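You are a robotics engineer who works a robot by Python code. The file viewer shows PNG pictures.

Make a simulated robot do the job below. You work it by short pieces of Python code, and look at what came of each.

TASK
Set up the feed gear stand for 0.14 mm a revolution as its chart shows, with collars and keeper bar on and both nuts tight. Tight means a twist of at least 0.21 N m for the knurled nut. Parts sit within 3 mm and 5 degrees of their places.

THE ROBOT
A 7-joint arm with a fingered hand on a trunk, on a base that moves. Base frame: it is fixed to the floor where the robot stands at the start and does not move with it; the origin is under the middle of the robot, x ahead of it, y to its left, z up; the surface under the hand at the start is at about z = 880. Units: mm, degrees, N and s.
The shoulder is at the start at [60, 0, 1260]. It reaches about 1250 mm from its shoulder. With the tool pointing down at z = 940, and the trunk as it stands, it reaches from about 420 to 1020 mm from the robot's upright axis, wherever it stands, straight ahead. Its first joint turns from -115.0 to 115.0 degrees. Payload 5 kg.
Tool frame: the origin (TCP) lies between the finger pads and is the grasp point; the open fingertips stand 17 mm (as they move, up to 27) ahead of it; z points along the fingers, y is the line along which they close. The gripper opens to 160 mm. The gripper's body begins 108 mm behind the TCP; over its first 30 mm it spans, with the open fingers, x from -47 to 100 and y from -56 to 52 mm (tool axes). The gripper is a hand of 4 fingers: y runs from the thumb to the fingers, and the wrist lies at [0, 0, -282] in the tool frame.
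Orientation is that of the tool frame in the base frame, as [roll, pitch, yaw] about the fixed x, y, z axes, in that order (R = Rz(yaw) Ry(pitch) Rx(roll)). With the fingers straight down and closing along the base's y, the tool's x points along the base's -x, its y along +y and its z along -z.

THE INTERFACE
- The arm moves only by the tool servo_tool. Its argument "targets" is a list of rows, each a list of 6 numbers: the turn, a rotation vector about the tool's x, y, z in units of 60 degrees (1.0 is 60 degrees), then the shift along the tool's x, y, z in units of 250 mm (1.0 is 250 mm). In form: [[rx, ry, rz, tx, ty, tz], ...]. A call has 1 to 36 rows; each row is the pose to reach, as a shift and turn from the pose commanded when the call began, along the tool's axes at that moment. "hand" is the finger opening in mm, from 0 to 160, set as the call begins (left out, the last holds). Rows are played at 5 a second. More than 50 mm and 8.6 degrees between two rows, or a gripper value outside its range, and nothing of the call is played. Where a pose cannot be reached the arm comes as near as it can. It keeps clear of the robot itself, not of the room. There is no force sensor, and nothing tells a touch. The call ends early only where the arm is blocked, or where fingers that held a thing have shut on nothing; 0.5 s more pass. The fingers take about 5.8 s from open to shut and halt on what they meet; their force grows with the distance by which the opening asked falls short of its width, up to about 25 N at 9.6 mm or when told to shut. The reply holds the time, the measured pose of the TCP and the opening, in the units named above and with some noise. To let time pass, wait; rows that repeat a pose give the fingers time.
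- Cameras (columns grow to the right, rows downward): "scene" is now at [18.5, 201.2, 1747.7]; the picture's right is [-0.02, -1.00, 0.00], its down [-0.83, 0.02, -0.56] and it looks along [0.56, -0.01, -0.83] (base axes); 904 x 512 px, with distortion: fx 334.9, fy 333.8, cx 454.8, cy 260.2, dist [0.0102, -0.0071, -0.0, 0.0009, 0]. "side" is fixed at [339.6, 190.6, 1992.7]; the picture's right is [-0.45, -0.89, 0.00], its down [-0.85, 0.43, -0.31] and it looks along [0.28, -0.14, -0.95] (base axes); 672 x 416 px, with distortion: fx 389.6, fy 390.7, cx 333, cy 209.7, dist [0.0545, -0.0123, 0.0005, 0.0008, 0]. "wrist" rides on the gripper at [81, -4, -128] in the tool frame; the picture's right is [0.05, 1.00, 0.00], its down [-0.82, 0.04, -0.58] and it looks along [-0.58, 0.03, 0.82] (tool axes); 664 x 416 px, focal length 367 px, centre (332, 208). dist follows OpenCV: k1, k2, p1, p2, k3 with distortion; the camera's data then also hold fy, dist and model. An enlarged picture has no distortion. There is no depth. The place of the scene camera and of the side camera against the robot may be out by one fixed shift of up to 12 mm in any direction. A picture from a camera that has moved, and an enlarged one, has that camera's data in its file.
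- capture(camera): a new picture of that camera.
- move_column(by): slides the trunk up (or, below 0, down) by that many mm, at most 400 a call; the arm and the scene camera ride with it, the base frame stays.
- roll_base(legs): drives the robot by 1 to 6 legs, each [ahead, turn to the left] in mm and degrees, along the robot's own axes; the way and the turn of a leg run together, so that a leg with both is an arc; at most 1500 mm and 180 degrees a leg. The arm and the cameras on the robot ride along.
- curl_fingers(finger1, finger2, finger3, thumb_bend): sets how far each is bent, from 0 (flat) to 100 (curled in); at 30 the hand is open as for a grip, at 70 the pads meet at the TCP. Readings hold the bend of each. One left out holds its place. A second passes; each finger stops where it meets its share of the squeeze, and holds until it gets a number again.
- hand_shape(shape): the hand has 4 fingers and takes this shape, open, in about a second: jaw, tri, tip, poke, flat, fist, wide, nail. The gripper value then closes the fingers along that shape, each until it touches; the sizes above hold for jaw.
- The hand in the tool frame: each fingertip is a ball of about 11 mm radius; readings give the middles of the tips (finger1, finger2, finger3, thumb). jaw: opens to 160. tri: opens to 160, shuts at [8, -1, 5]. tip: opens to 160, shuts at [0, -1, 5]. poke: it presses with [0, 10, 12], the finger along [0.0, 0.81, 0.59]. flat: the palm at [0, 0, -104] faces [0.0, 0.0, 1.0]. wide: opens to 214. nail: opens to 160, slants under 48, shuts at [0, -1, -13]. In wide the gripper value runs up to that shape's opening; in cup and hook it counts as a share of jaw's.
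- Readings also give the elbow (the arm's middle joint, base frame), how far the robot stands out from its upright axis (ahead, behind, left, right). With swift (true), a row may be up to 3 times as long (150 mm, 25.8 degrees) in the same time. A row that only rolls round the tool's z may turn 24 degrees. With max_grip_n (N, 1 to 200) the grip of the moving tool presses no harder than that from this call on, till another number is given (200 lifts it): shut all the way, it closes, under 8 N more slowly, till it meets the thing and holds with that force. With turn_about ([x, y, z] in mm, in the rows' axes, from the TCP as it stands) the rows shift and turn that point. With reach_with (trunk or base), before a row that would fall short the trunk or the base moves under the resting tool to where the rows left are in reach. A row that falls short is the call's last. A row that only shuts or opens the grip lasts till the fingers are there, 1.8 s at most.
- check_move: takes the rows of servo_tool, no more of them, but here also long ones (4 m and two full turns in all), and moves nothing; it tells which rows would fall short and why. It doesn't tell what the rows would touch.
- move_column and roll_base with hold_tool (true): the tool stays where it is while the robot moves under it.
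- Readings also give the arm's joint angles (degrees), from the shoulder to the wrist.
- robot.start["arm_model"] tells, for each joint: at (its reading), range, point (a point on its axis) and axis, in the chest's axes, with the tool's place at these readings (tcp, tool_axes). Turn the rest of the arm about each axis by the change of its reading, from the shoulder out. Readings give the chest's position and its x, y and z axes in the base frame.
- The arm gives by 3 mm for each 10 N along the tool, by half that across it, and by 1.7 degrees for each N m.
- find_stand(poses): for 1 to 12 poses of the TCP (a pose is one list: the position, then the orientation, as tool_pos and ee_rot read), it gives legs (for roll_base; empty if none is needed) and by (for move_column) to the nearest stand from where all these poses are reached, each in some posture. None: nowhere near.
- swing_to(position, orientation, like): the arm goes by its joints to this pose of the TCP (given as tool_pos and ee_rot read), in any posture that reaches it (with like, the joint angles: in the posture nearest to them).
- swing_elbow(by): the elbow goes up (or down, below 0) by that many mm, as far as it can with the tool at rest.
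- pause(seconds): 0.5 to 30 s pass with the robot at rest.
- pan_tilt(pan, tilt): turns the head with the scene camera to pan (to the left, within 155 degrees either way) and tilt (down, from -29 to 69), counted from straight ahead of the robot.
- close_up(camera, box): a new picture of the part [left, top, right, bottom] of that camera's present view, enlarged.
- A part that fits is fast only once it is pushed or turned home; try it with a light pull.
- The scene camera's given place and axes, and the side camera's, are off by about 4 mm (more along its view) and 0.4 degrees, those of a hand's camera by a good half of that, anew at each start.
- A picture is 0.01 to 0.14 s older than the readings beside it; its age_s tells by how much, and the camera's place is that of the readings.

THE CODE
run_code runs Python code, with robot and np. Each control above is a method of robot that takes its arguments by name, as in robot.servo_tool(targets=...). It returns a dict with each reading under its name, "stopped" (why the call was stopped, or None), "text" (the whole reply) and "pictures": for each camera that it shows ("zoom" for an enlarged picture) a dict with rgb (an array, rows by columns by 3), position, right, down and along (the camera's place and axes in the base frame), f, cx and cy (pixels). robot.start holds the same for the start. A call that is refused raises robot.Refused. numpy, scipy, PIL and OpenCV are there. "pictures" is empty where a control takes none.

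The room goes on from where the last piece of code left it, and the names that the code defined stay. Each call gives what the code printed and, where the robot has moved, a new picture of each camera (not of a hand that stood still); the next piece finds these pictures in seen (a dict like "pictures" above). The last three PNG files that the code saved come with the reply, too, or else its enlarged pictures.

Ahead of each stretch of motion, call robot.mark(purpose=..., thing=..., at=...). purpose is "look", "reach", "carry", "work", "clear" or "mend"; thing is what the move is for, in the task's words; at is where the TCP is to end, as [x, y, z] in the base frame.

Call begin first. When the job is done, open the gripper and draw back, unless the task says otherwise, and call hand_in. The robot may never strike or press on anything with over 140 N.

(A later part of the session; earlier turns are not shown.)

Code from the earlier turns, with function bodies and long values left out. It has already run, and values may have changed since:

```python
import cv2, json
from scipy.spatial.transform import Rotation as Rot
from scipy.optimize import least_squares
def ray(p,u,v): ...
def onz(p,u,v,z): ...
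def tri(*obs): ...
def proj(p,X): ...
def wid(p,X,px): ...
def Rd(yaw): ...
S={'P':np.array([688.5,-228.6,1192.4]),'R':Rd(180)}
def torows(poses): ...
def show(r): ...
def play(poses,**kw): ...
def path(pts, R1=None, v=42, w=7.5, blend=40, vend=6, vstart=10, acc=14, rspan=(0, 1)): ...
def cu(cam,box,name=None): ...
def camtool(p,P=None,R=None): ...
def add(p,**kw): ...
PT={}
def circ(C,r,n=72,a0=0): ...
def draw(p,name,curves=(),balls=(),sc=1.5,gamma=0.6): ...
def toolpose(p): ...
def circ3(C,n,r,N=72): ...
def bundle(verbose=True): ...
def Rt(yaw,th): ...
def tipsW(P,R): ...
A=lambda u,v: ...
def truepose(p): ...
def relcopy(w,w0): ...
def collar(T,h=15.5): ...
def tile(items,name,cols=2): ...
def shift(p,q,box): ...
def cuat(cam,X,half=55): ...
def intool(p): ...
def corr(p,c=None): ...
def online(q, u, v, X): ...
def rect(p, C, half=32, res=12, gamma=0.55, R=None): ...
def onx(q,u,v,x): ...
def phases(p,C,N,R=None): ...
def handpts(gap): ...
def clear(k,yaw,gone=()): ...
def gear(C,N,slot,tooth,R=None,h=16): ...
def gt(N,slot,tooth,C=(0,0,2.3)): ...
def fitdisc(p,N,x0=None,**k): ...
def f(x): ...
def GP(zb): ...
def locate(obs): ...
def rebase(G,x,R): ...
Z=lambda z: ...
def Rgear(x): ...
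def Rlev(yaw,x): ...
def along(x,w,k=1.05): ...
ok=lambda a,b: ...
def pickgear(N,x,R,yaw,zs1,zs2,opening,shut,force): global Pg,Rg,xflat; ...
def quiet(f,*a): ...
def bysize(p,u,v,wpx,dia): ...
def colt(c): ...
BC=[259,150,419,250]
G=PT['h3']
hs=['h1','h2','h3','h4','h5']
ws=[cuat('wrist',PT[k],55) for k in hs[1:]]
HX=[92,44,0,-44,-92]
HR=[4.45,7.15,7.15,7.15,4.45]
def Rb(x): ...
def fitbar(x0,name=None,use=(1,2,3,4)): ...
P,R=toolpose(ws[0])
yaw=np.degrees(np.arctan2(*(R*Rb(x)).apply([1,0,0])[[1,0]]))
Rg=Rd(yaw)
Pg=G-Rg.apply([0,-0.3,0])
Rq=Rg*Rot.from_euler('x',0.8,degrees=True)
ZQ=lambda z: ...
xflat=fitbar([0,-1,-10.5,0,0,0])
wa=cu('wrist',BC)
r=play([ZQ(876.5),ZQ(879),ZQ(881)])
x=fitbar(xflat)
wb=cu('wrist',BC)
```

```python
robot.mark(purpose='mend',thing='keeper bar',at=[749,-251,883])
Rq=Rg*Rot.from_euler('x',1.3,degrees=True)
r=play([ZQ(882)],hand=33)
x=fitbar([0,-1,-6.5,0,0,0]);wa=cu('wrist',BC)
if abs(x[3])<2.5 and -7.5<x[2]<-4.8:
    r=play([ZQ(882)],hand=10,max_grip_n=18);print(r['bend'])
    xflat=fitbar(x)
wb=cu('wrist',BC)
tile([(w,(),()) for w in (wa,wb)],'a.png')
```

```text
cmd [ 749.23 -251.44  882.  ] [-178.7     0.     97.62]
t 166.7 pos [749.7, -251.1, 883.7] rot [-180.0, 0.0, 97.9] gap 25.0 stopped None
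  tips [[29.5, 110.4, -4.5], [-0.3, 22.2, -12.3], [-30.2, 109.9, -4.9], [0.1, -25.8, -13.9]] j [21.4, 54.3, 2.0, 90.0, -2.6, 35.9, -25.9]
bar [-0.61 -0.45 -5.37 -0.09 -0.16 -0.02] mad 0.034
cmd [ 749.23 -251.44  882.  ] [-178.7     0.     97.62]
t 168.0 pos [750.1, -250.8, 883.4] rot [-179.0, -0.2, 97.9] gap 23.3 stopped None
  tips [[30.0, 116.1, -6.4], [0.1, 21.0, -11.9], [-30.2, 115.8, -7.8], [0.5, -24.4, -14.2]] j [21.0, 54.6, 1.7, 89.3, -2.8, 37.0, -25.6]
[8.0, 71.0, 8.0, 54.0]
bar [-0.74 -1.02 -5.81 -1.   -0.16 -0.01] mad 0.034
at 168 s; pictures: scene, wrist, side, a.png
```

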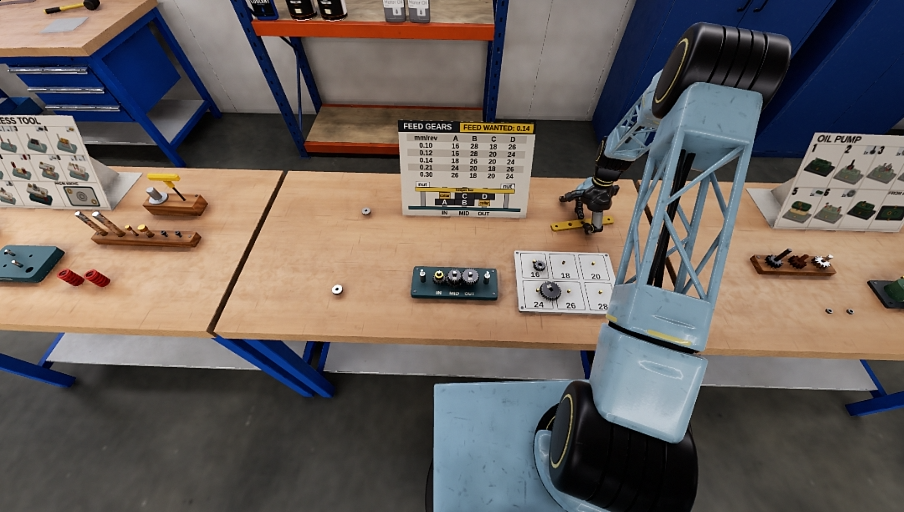

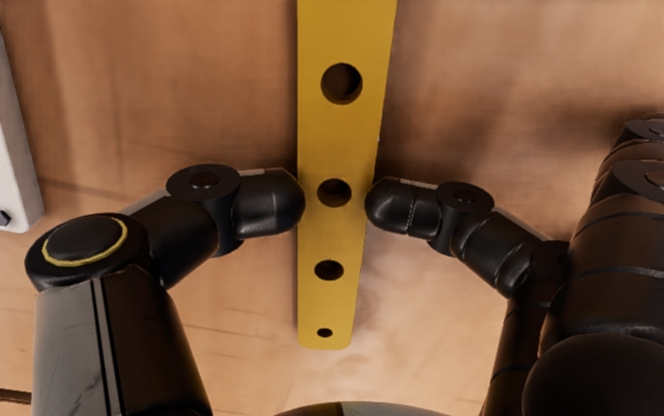

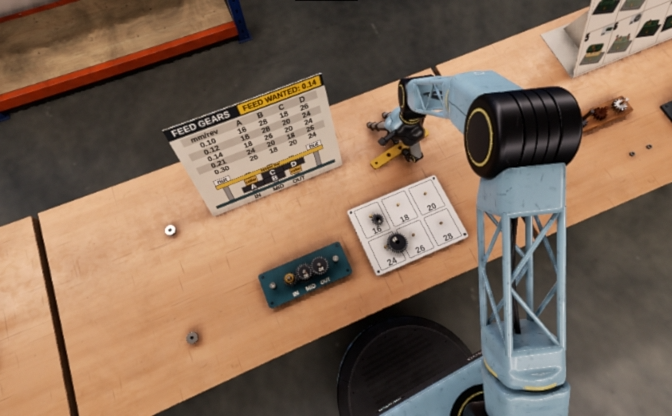

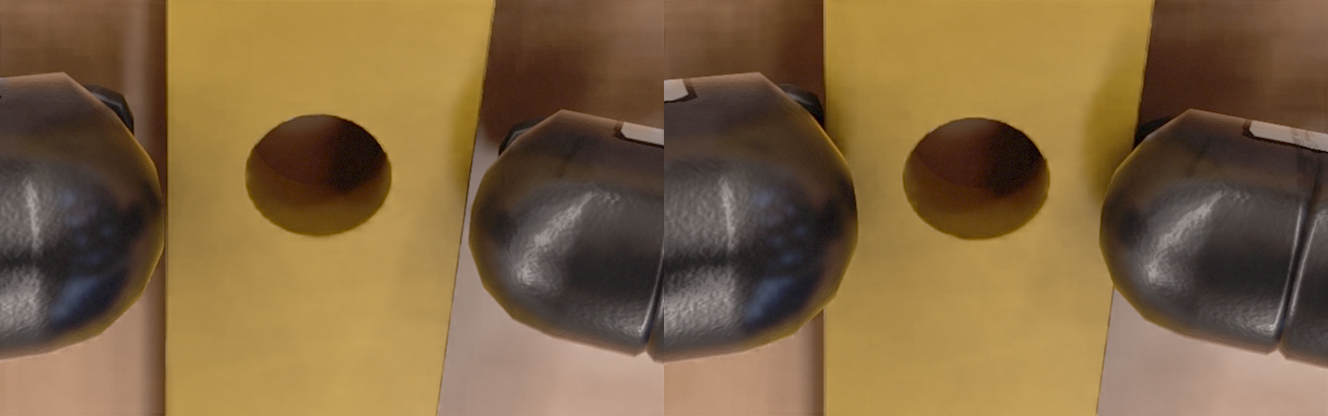

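```python
robot.mark(purpose='carry',thing='keeper bar',at=[525,184,941])
r=play([ZQ(882),ZQ(882),ZQ(882.5),ZQ(884),ZQ(886),ZQ(888)]);print(r['bend'])
x=fitbar(xflat);wc=cu('wrist',BC)
tile([(w,(),()) for w in (wb,wc)],'a.png')
```

```text
cmd [ 749.23 -251.44  888.  ] [-178.7     0.     97.62]
t 169.9 pos [748.9, -250.4, 887.9] rot [-178.8, -0.2, 97.8] gap 19.7 stopped None
  tips [[30.9, 114.6, -7.8], [-0.1, 20.9, -11.5], [-29.7, 113.4, -5.0], [-0.1, -24.0, -12.9]] j [20.9, 54.3, 1.6, 89.2, -2.8, 37.7, -25.6]
[9.0, 70.0, 10.0, 55.0]
bar [-0.79 -0.25 -3.5   1.7  -0.3  -0.06] mad 0.035
at 170 s; pictures: scene, wrist, side, a.png
```

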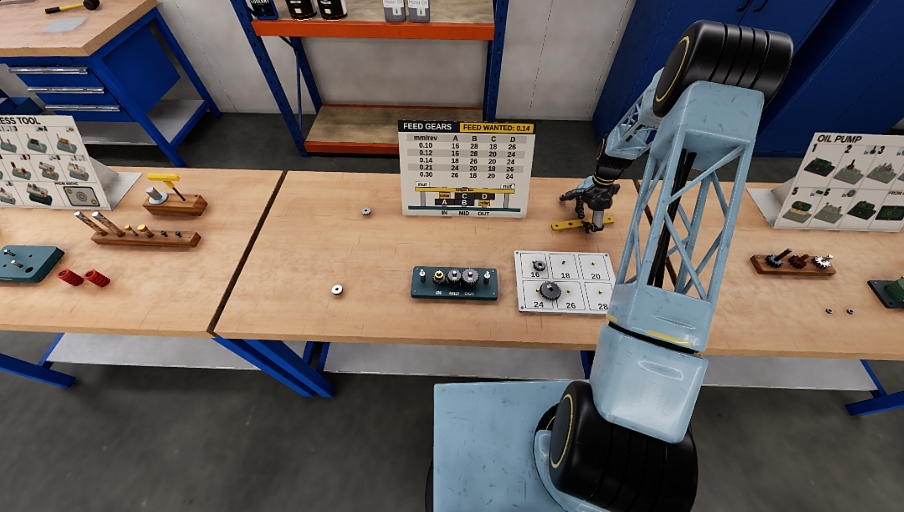

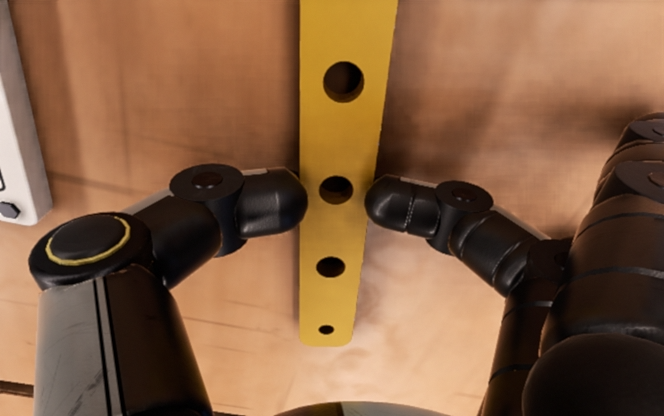

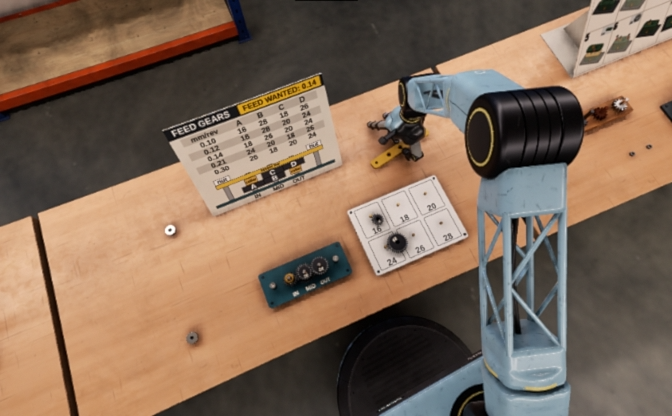

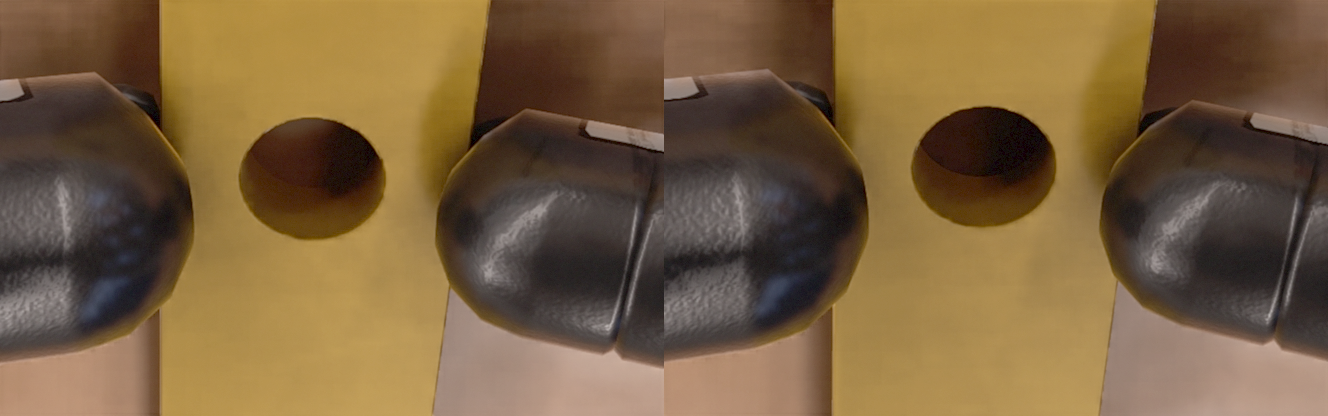

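```python
r=play([ZQ(z) for z in (888.7,889.4,890,890.7,891.4,892)]);print(r['bend'])
x=fitbar(x);wd=cu('wrist',BC)
tile([(w,(),()) for w in (wc,wd)],'a.png')
s7=cuat('scene',PT['h3'],45);draw(s7,'b.png',[PT[k] for k in hs],sc=1.2)
```

```text
cmd [ 749.23 -251.44  892.  ] [-178.7     0.     97.62]
t 171.4 pos [749.4, -251.4, 894.2] rot [-179.2, -0.2, 97.8] gap 18.7 stopped None
  tips [[30.0, 98.8, 2.1], [-0.1, 20.9, -11.5], [-29.8, 103.4, 2.8], [-0.1, -24.0, -12.9]] j [21.1, 53.8, 1.8, 89.6, -2.7, 37.5, -25.7]
[24.0, 70.0, 18.0, 55.0]
bar [-0.82 -0.49 -3.12  0.73 -0.32 -0.06] mad 0.033
at 171 s; pictures: scene, wrist, side, a.png, b.png
```

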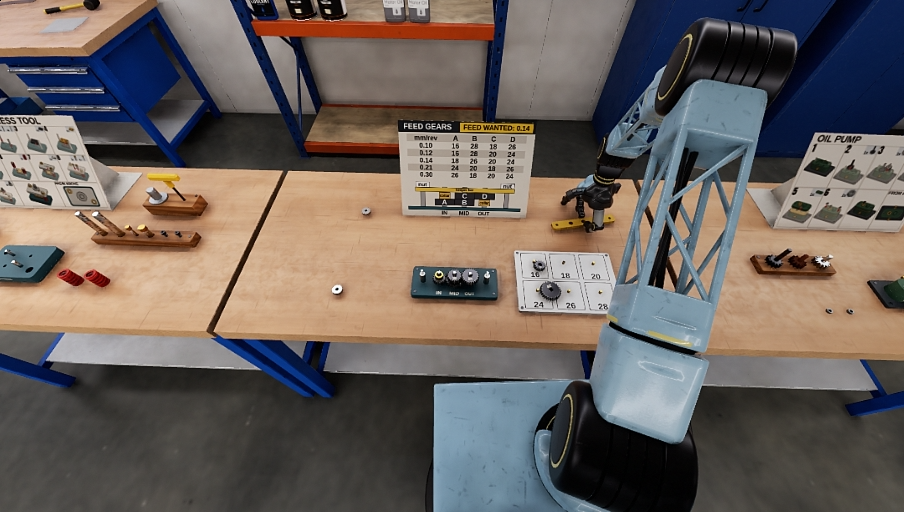

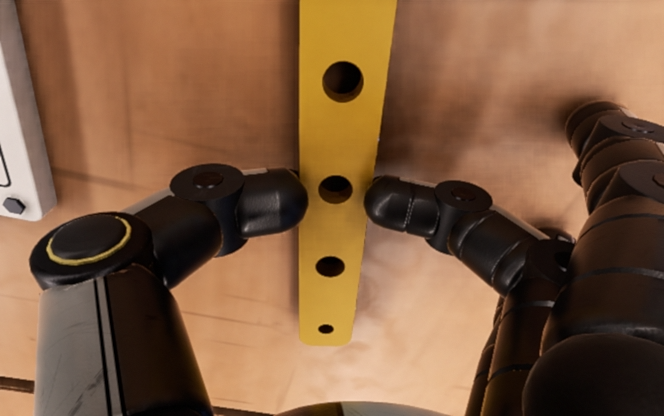

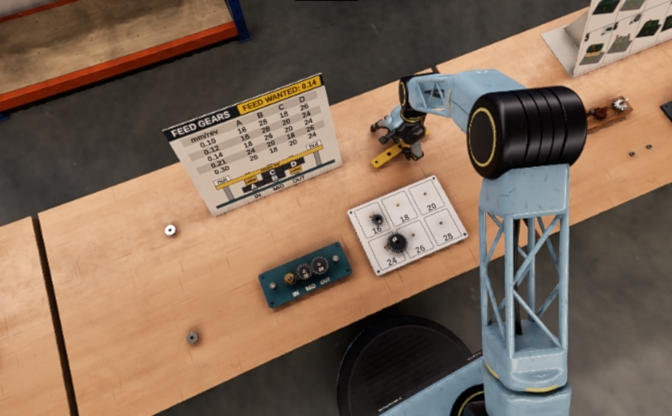

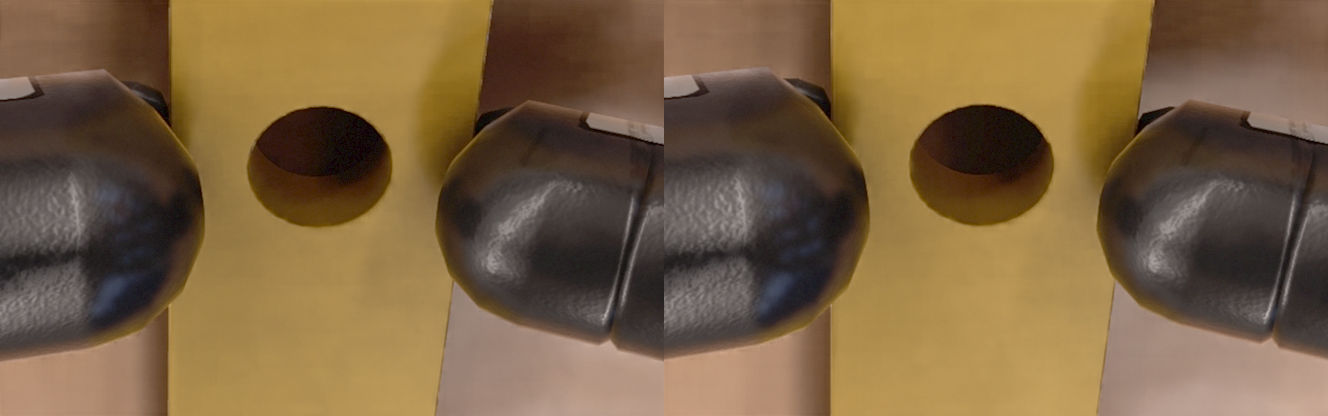

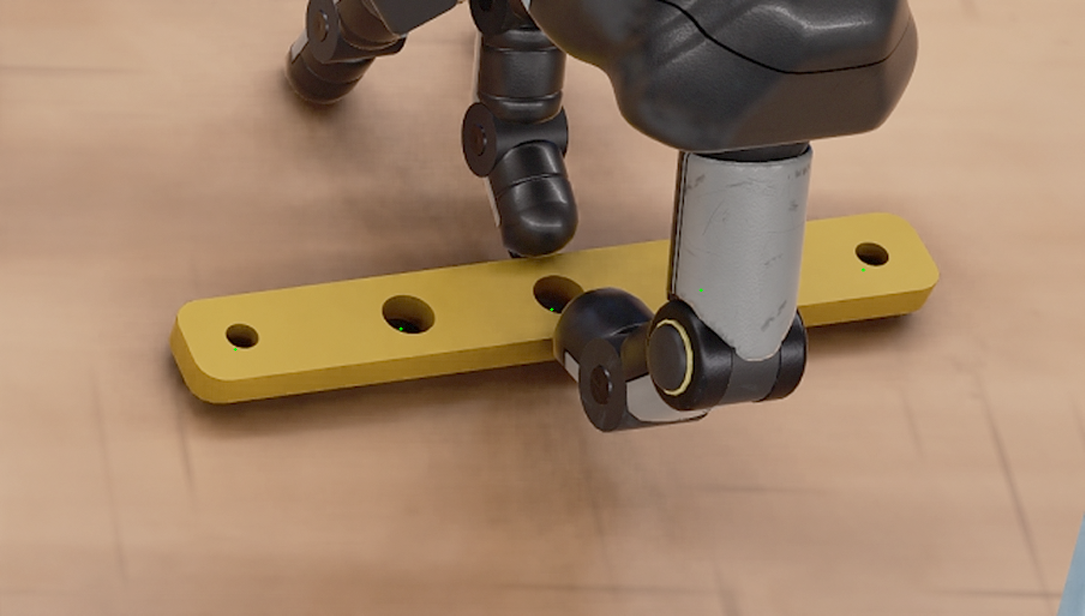

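```python
P0=S['P'].copy()
r=play(path([P0+[-45,15,8]],v=10,acc=3,vstart=3,vend=4));print(r['bend'])
x=fitbar(x);we=cu('wrist',BC)
tile([(w,(),()) for w in (wd,we)],'a.png')
```

```text
cmd [ 704.23 -236.44  900.  ] [-178.7     0.     97.62]
t 173.1 pos [704.2, -235.1, 900.0] rot [-178.8, -0.3, 97.9] gap 18.7 stopped None
  tips [[29.8, 96.1, 3.8], [-0.1, 20.9, -11.5], [-30.3, 102.3, 2.5], [-0.1, -24.0, -12.9]] j [21.0, 49.7, 1.6, 98.0, -2.9, 33.5, -25.4]
[27.0, 70.0, 19.0, 55.0]
bar [-0.74 -0.49 -3.22  0.69 -0.28 -0.07] mad 0.032
at 173 s; pictures: scene, wrist, side, a.png
```

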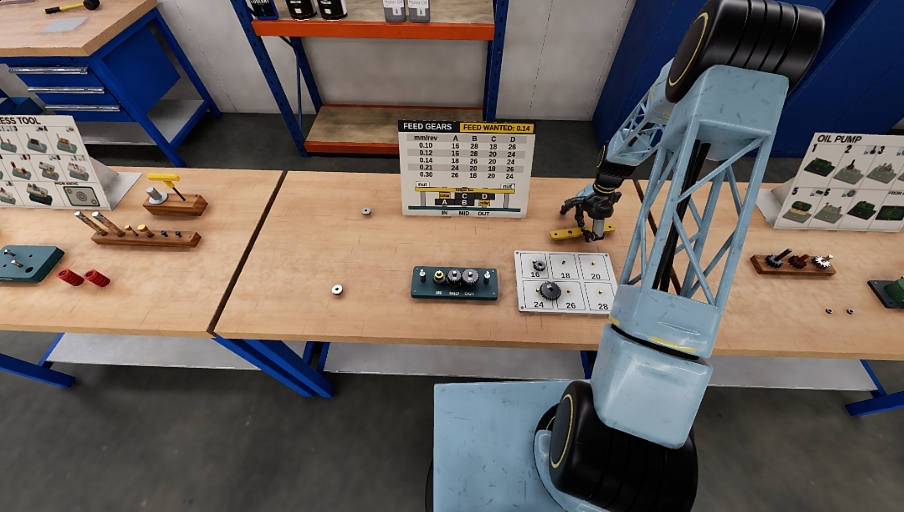

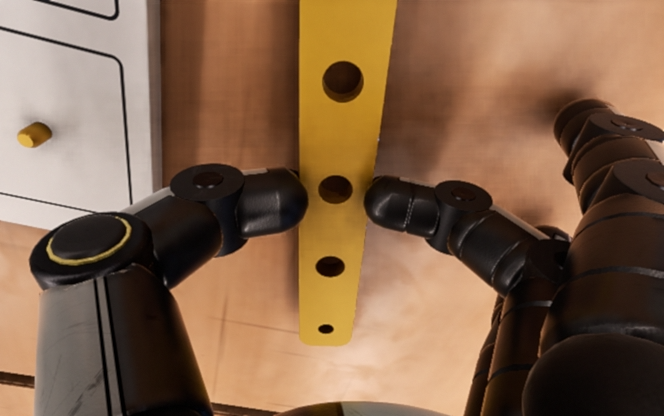

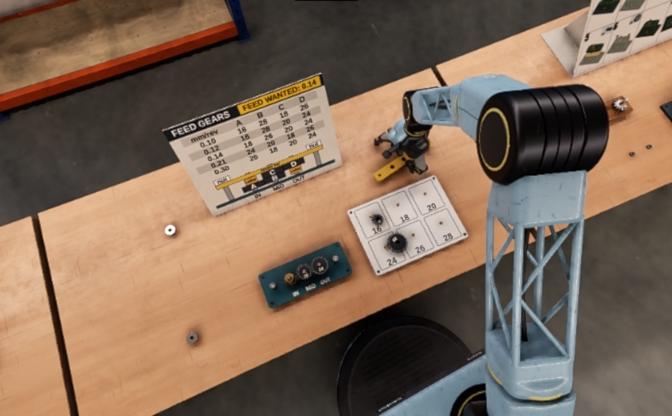

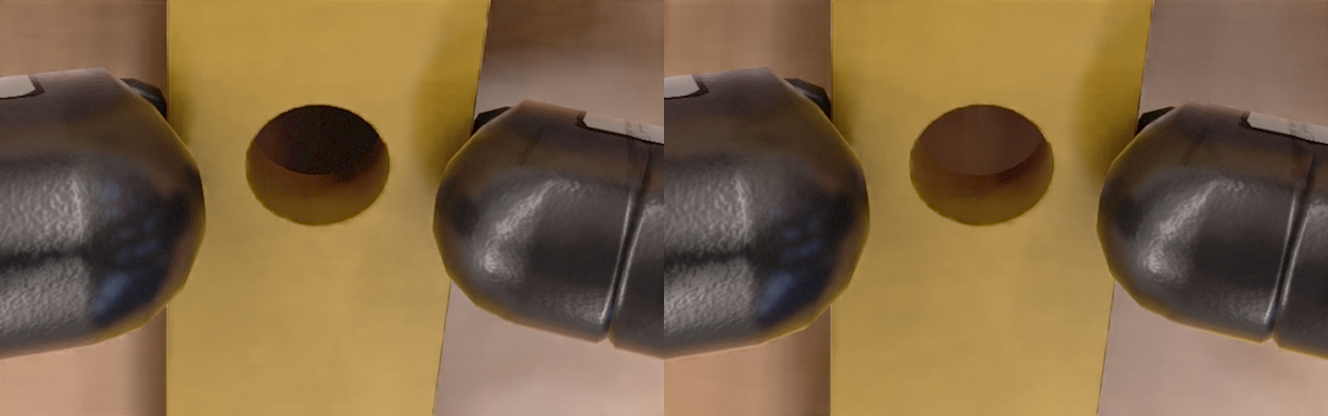

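```python
T=(PT['postL']+PT['postR'])/2;d=PT['postL']-PT['postR'];ROW=np.degrees(np.arctan2(d[1],d[0]));print(T,ROW,np.linalg.norm(d))
def Rbar(x): return Rd(ROW)*Rot.from_rotvec([x[3],x[4]+0.15,x[5]],degrees=True).inv()
Rp=Rbar(x)
def BP(zb): return (np.array([T[0],T[1],zb+10])-Rp.apply(x[:3]),Rp)
r=play(path([[625,-165,962],[T[0]+5,-20,984],BP(976)[0],BP(960)[0]],Rp,v=32,acc=6,blend=50,vstart=5,vend=3,rspan=(0.1,0.8)))
x=fitbar(x)
ks=['postL','postR','boltFR','boltNR','boltFL','boltNL','tNL','tFL']
ws=[cuat('wrist',PT[k],55) for k in ('boltNR','boltFR','tNL','tFL')]
tile([(w,[PT[k] for k in ks],()) for w in ws],'a.png')
def barm(C,R): return [C+R.apply(circ([HX[i],0,0],HR[i],24)) for i in range(5)]+[C+R.apply(np.c_[np.arange(-106,106,3),np.full(71,s_*15),np.zeros(71)]) for s_ in(-1,1)]
sl=cuat('scene',PT['postL'],28);sr=cuat('scene',PT['postR'],28)
tile([(s_,barm(np.r_[T[:2],970],Rd(ROW))+[PT[k] for k in ks],()) for s_ in (sl,sr)],'b.png',cols=1)
```

```text
[525.44 184.09 954.02] 86.47764067601042 183.94863591837714
cmd [526.01 184.8  966.79] [179.31  -0.13  86.41]
t 178.0 pos [524.8, 187.8, 967.6] rot [179.1, -0.2, 86.6] gap 18.5 stopped None
  tips [[29.8, 96.1, 3.8], [-0.1, 20.9, -11.5], [-30.3, 102.3, 2.5], [-0.1, -24.0, -12.9]] j [-24.8, 30.9, -3.4, 128.3, 4.6, 20.0, 21.0]
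bar [-0.64 -0.45 -3.39  0.83 -0.2  -0.06] mad 0.029
at 178 s; pictures: scene, wrist, side, a.png, b.png
```

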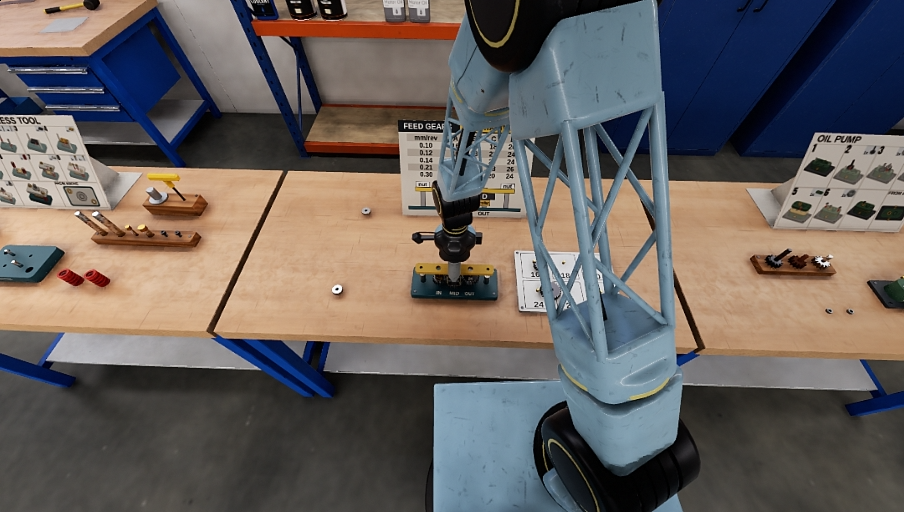

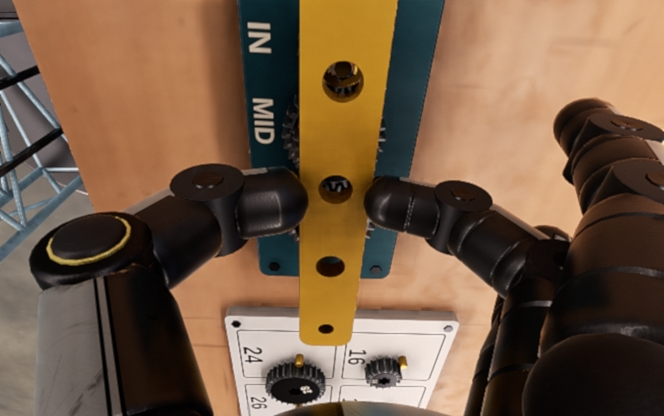

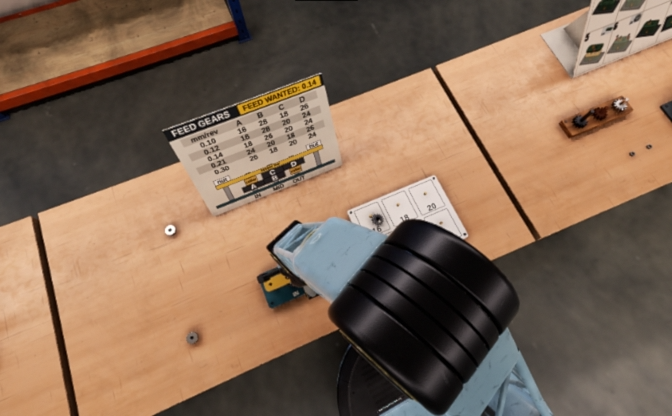

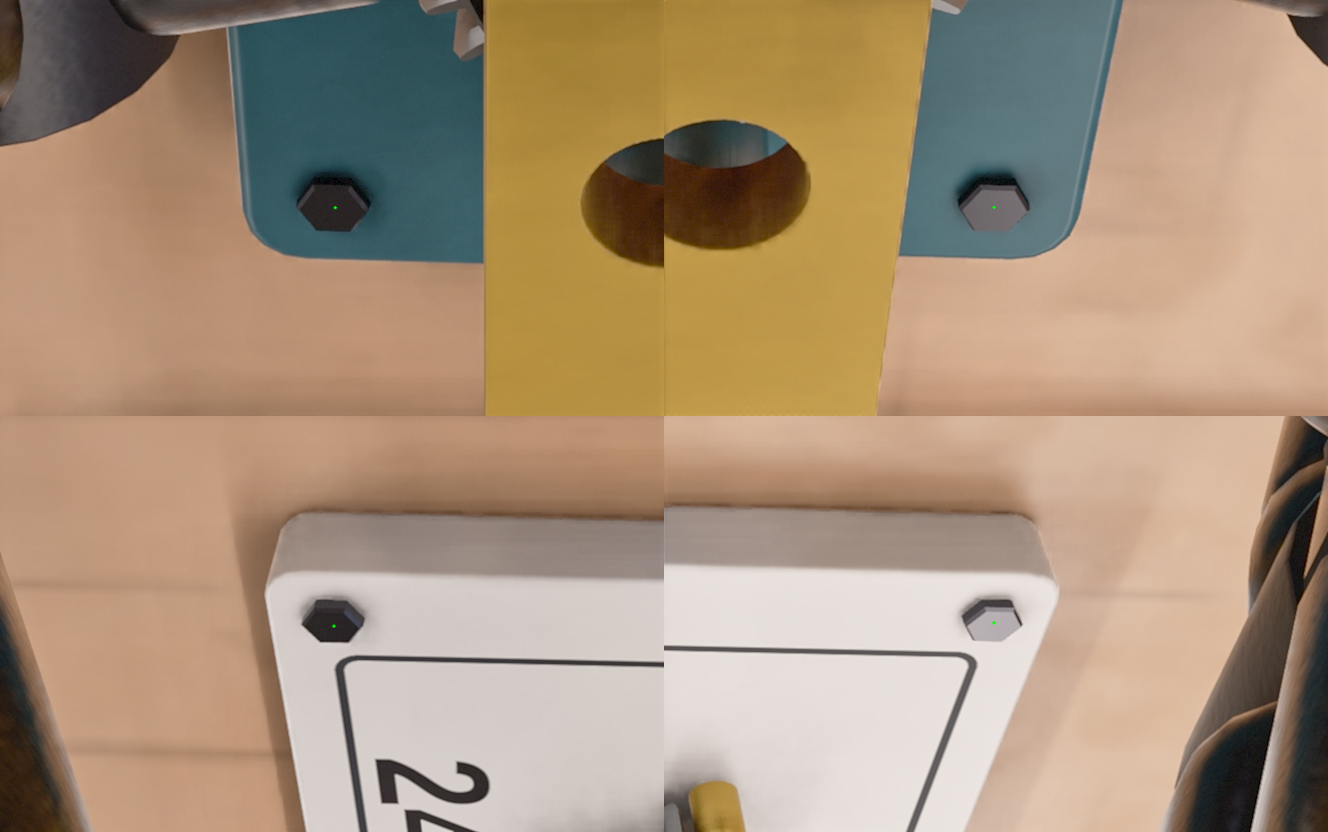

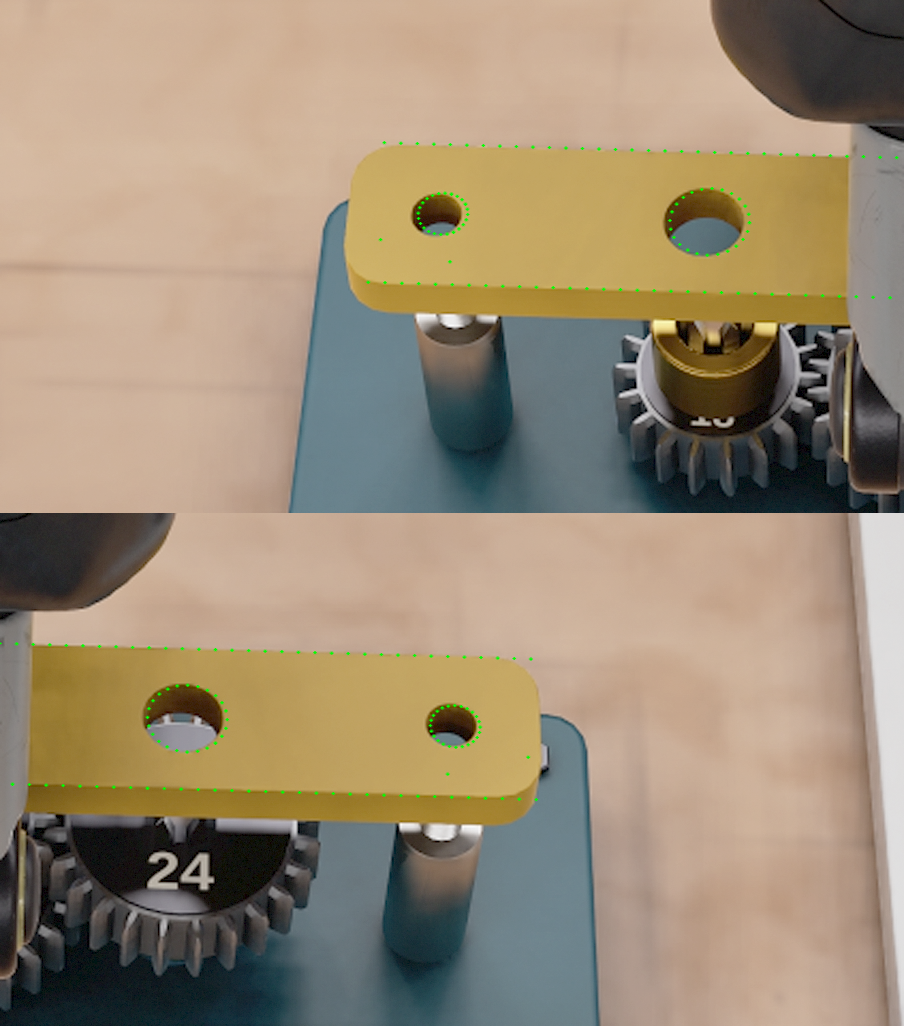

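```python
print(T,Rp.as_euler('xyz',degrees=True),x,S['P'],S['R'].as_euler('xyz',degrees=True))
print(BP(960),BP(950))
print(PT)
```

```text
[525.44 184.09 954.02] [179.31  -0.13  86.41] [-0.64 -0.45 -3.39  0.83 -0.2  -0.06] [526.01 184.8  966.79] [179.31  -0.13  86.41]
(array([525.96, 184.7 , 966.62]), Rotation.from_matrix(array([[ 0.06,  1.  ,  0.01],
                            [ 1.  , -0.06,  0.  ],
                            [ 0.  ,  0.01, -1.  ]]))) (array([525.96, 184.7 , 956.62]), Rotation.from_matrix(array([[ 0.06,  1.  ,  0.01],
                            [ 1.  , -0.06,  0.  ],
                            [ 0.  ,  0.01, -1.  ]])))
{'IN': array([528.04, 227.77, 948.88]), 'MID': array([525.43, 183.83, 948.89]), 'OUT': array([522.65, 139.94, 948.89]), 'boltFL': array([569.97, 294.42, 902.18]), 'boltFR': array([555.9 ,  69.12, 902.17]), 'boltNL': array([494.45, 299.29, 902.17]), 'boltNR': array([480.44,  73.82, 902.17]), 'col': array([ 881.62, -251.9 ,  895.85]), 'col1': array([464.87, 449.16, 895.85]), 'g16': array([572.55, -73.26, 908.33]), 'g18': array([ 464.88, -167.59,  908.31]), 'g20': array([ 580.01, -239.86,  908.31]), 'g24': array([ 565.24, -177.62,  908.35]), 'g26': array([ 480.05, -232.6 ,  908.33]), 'g28': array([485.99, -89.77, 908.38]), 'h1': array([ 736.74, -160.33,  889.92]), 'h2': array([ 742.94, -207.8 ,  889.93]), 'h3': array([ 748.93, -251.48,  889.91]), 'h4': array([ 754.84, -294.99,  889.94]), 'h5': array([ 761.14, -342.64,  889.92]), 'nut1': array([510.57, 524.89, 895.5 ]), 'nut2': array([817.71, 478.12, 895.5 ]), 'postL': array([531.09, 275.89, 954.02]), 'postR': array([519.78,  92.28, 954.02]), 'tFL': array([627.81, -14.62, 894.12]), 'tFR': array([ 610.91, -289.68,  894.12]), 'tNL': array([438.28,  -3.27, 894.09]), 'tNR': array([ 421.54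, -277.97,  894.11]), 'f2a': array([ 912.53, -241.78,  949.94]), 'tha': array([ 840.73, -254.91,  951.1 ]), 'fIN': array([528.01, 227.96, 903.36]), 'fMID': array([525.35, 184.  , 903.38]), 'fOUT': array([522.55, 139.97, 903.38])}
at 178 s; pictures: none, as the robot has not moved
```

```python
T=T+np.array([0,-0.4,0])
robot.mark(purpose='carry',thing='keeper bar',at=list(BP(937)[0]))
r=play([BP(z) for z in (957,954.5,952,949.5,947)])
x2=fitbar(x)
ps=[cuat('scene',X,28) for X in (PT['postL'],PT['postR'])]+[cuat('scene',PT['MID'],60),cuat('side',PT['MID'],60)]
tile([(p,(),()) for p in ps],'a.png')
```

```text
cmd [525.96 184.3  953.62] [179.31  -0.13  86.41]
t 179.3 pos [526.3, 185.3, 954.4] rot [179.1, -0.3, 86.6] gap 18.6 stopped None
  tips [[29.8, 96.1, 3.8], [-0.1, 20.9, -11.5], [-30.3, 102.3, 2.5], [-0.1, -24.0, -12.9]] j [-24.3, 32.4, -3.0, 128.4, 4.8, 18.4, 20.6]
bar [-0.93 -0.35 -3.01  0.68  2.45  0.  ] mad 0.045
at 179 s; pictures: scene, wrist, side, a.png
```

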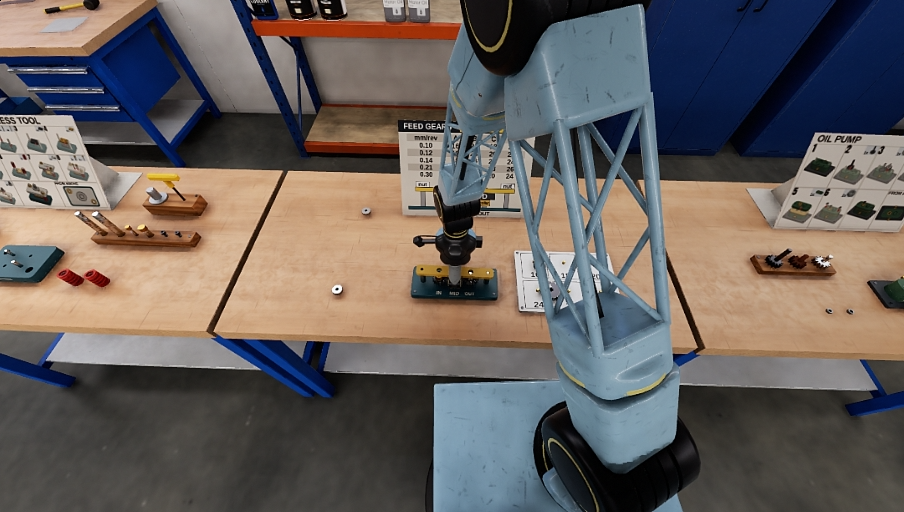

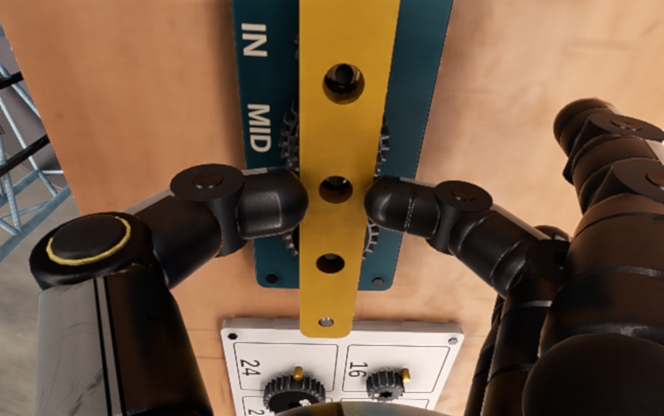

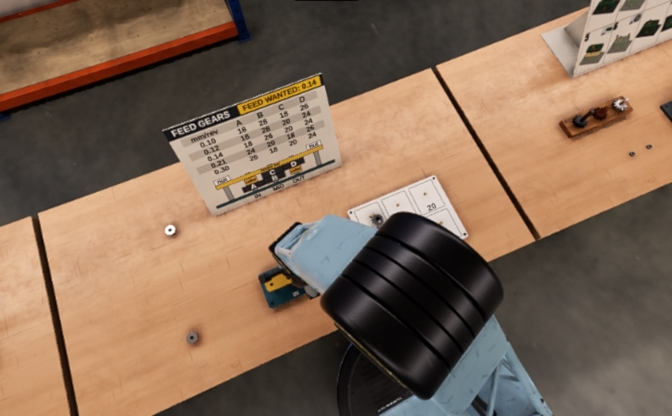

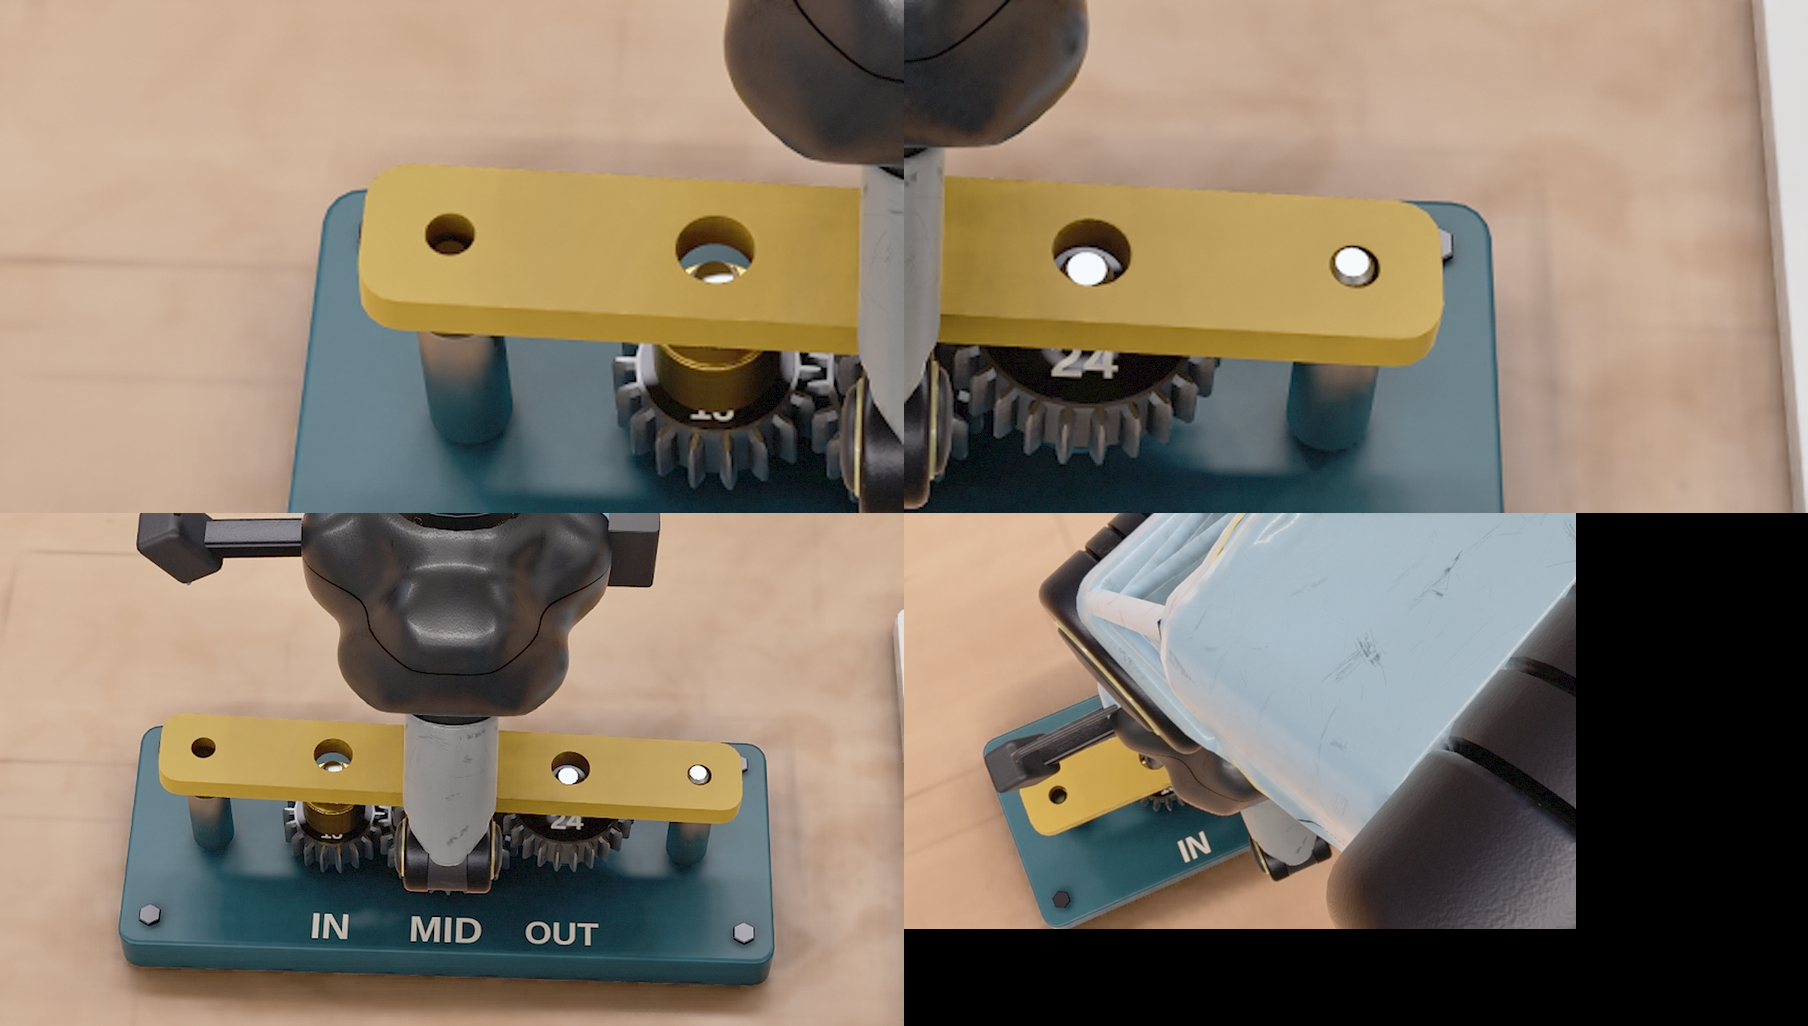

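```python
print(HX,HR)
pl=cuat('scene',PT['postL'],14);pr=cuat('scene',PT['postR'],14);sl=cuat('side',PT['postL'],12)
def stud(c): return [circ([c[0],c[1],954],2.93,24),circ([c[0],c[1],936.7],8,24)]
tile([(pl,stud(PT['postL'])+[circ([*PT['postL'][:2],961.5],4.45,24)],()),(pr,stud(PT['postR'])+[circ([*PT['postR'][:2],953],4.45,24)],()),(sl,stud(PT['postL'])+[circ([*PT['postL'][:2],961.5],4.45,24)],())],'a.png')
```

```text
[92, 44, 0, -44, -92] [4.45, 7.15, 7.15, 7.15, 4.45]
at 179 s; pictures: a.png
```

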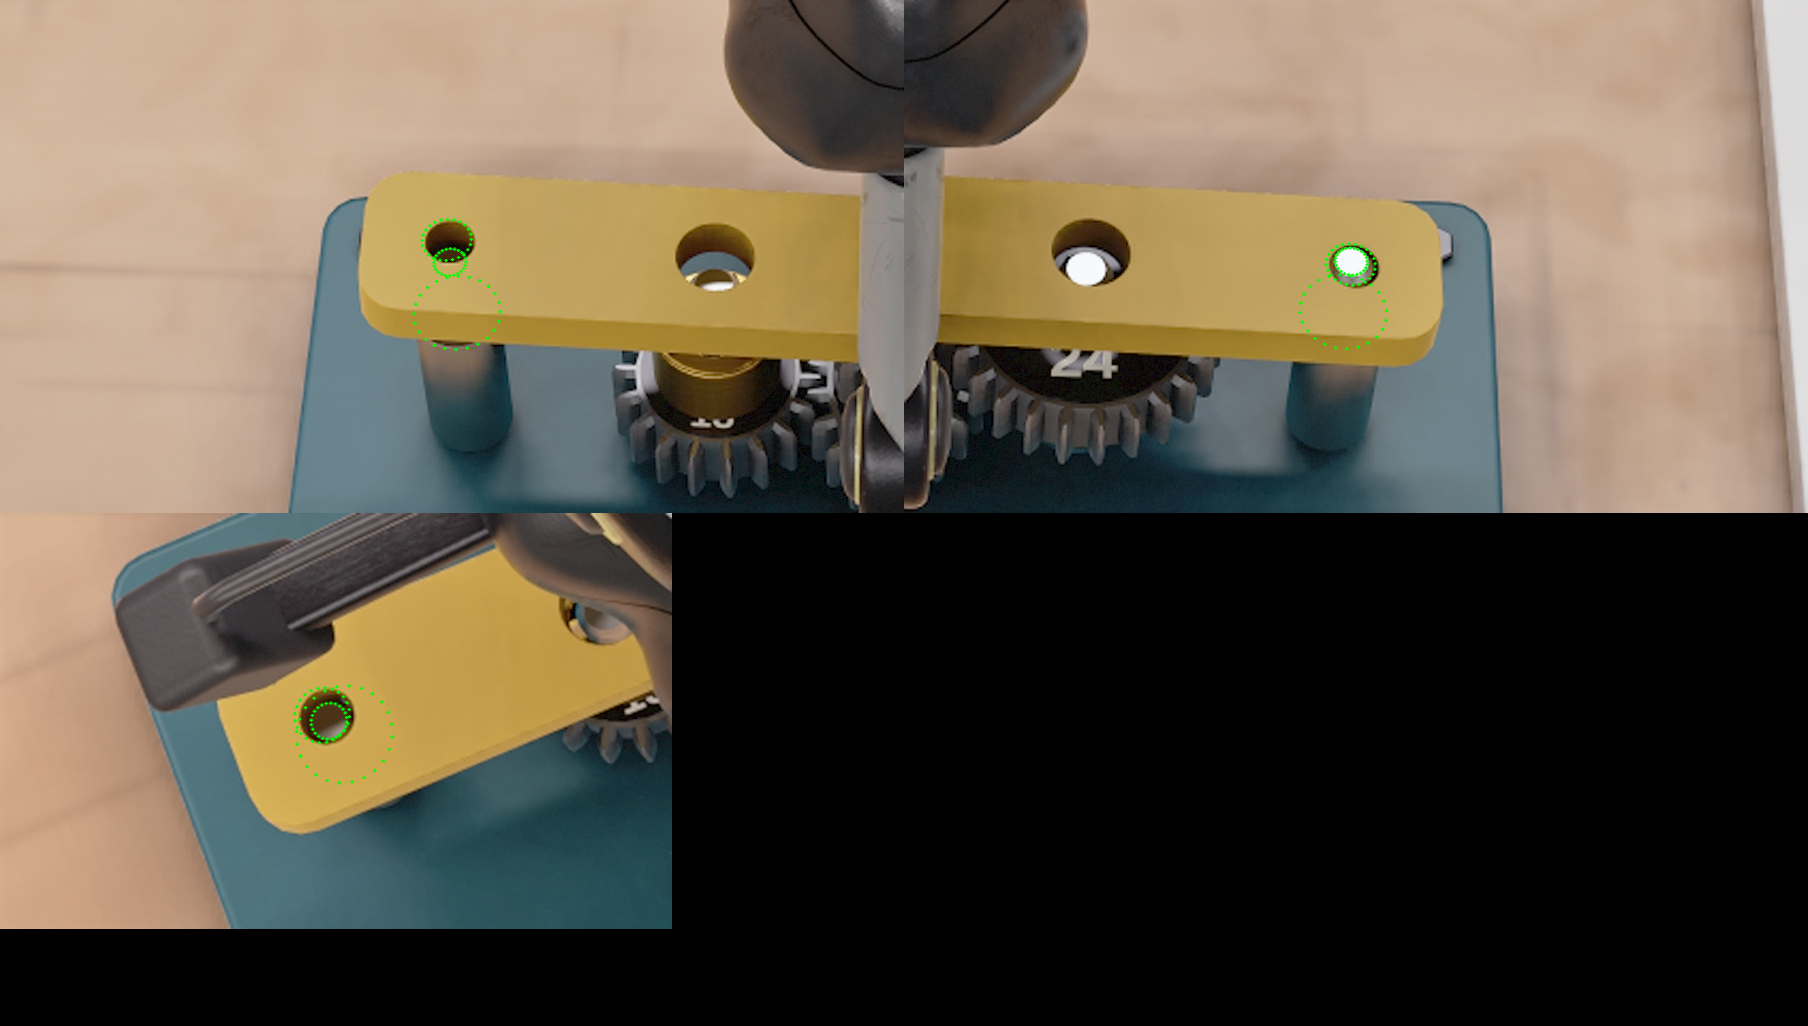

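```python
names=['boltNR','boltFR','tNL','tFL','postR','IN']
ws=[cuat('wrist',PT[n],55) for n in names]
tile([(w,[circ(PT[n],2.93,16),PT[n]],()) for w,n in zip(ws,names)],'a.png',3)
for w,n in zip(ws,names): print(n,proj(corr(w),PT[n]))
```

```text
boltNR [333.94 205.47]
boltFR [329.17 205.61]
tNL [330.49 206.5 ]
tFL [331.76 209.47]
postR [331.98 206.96]
IN [330.2  205.92]
at 179 s; pictures: a.png
```

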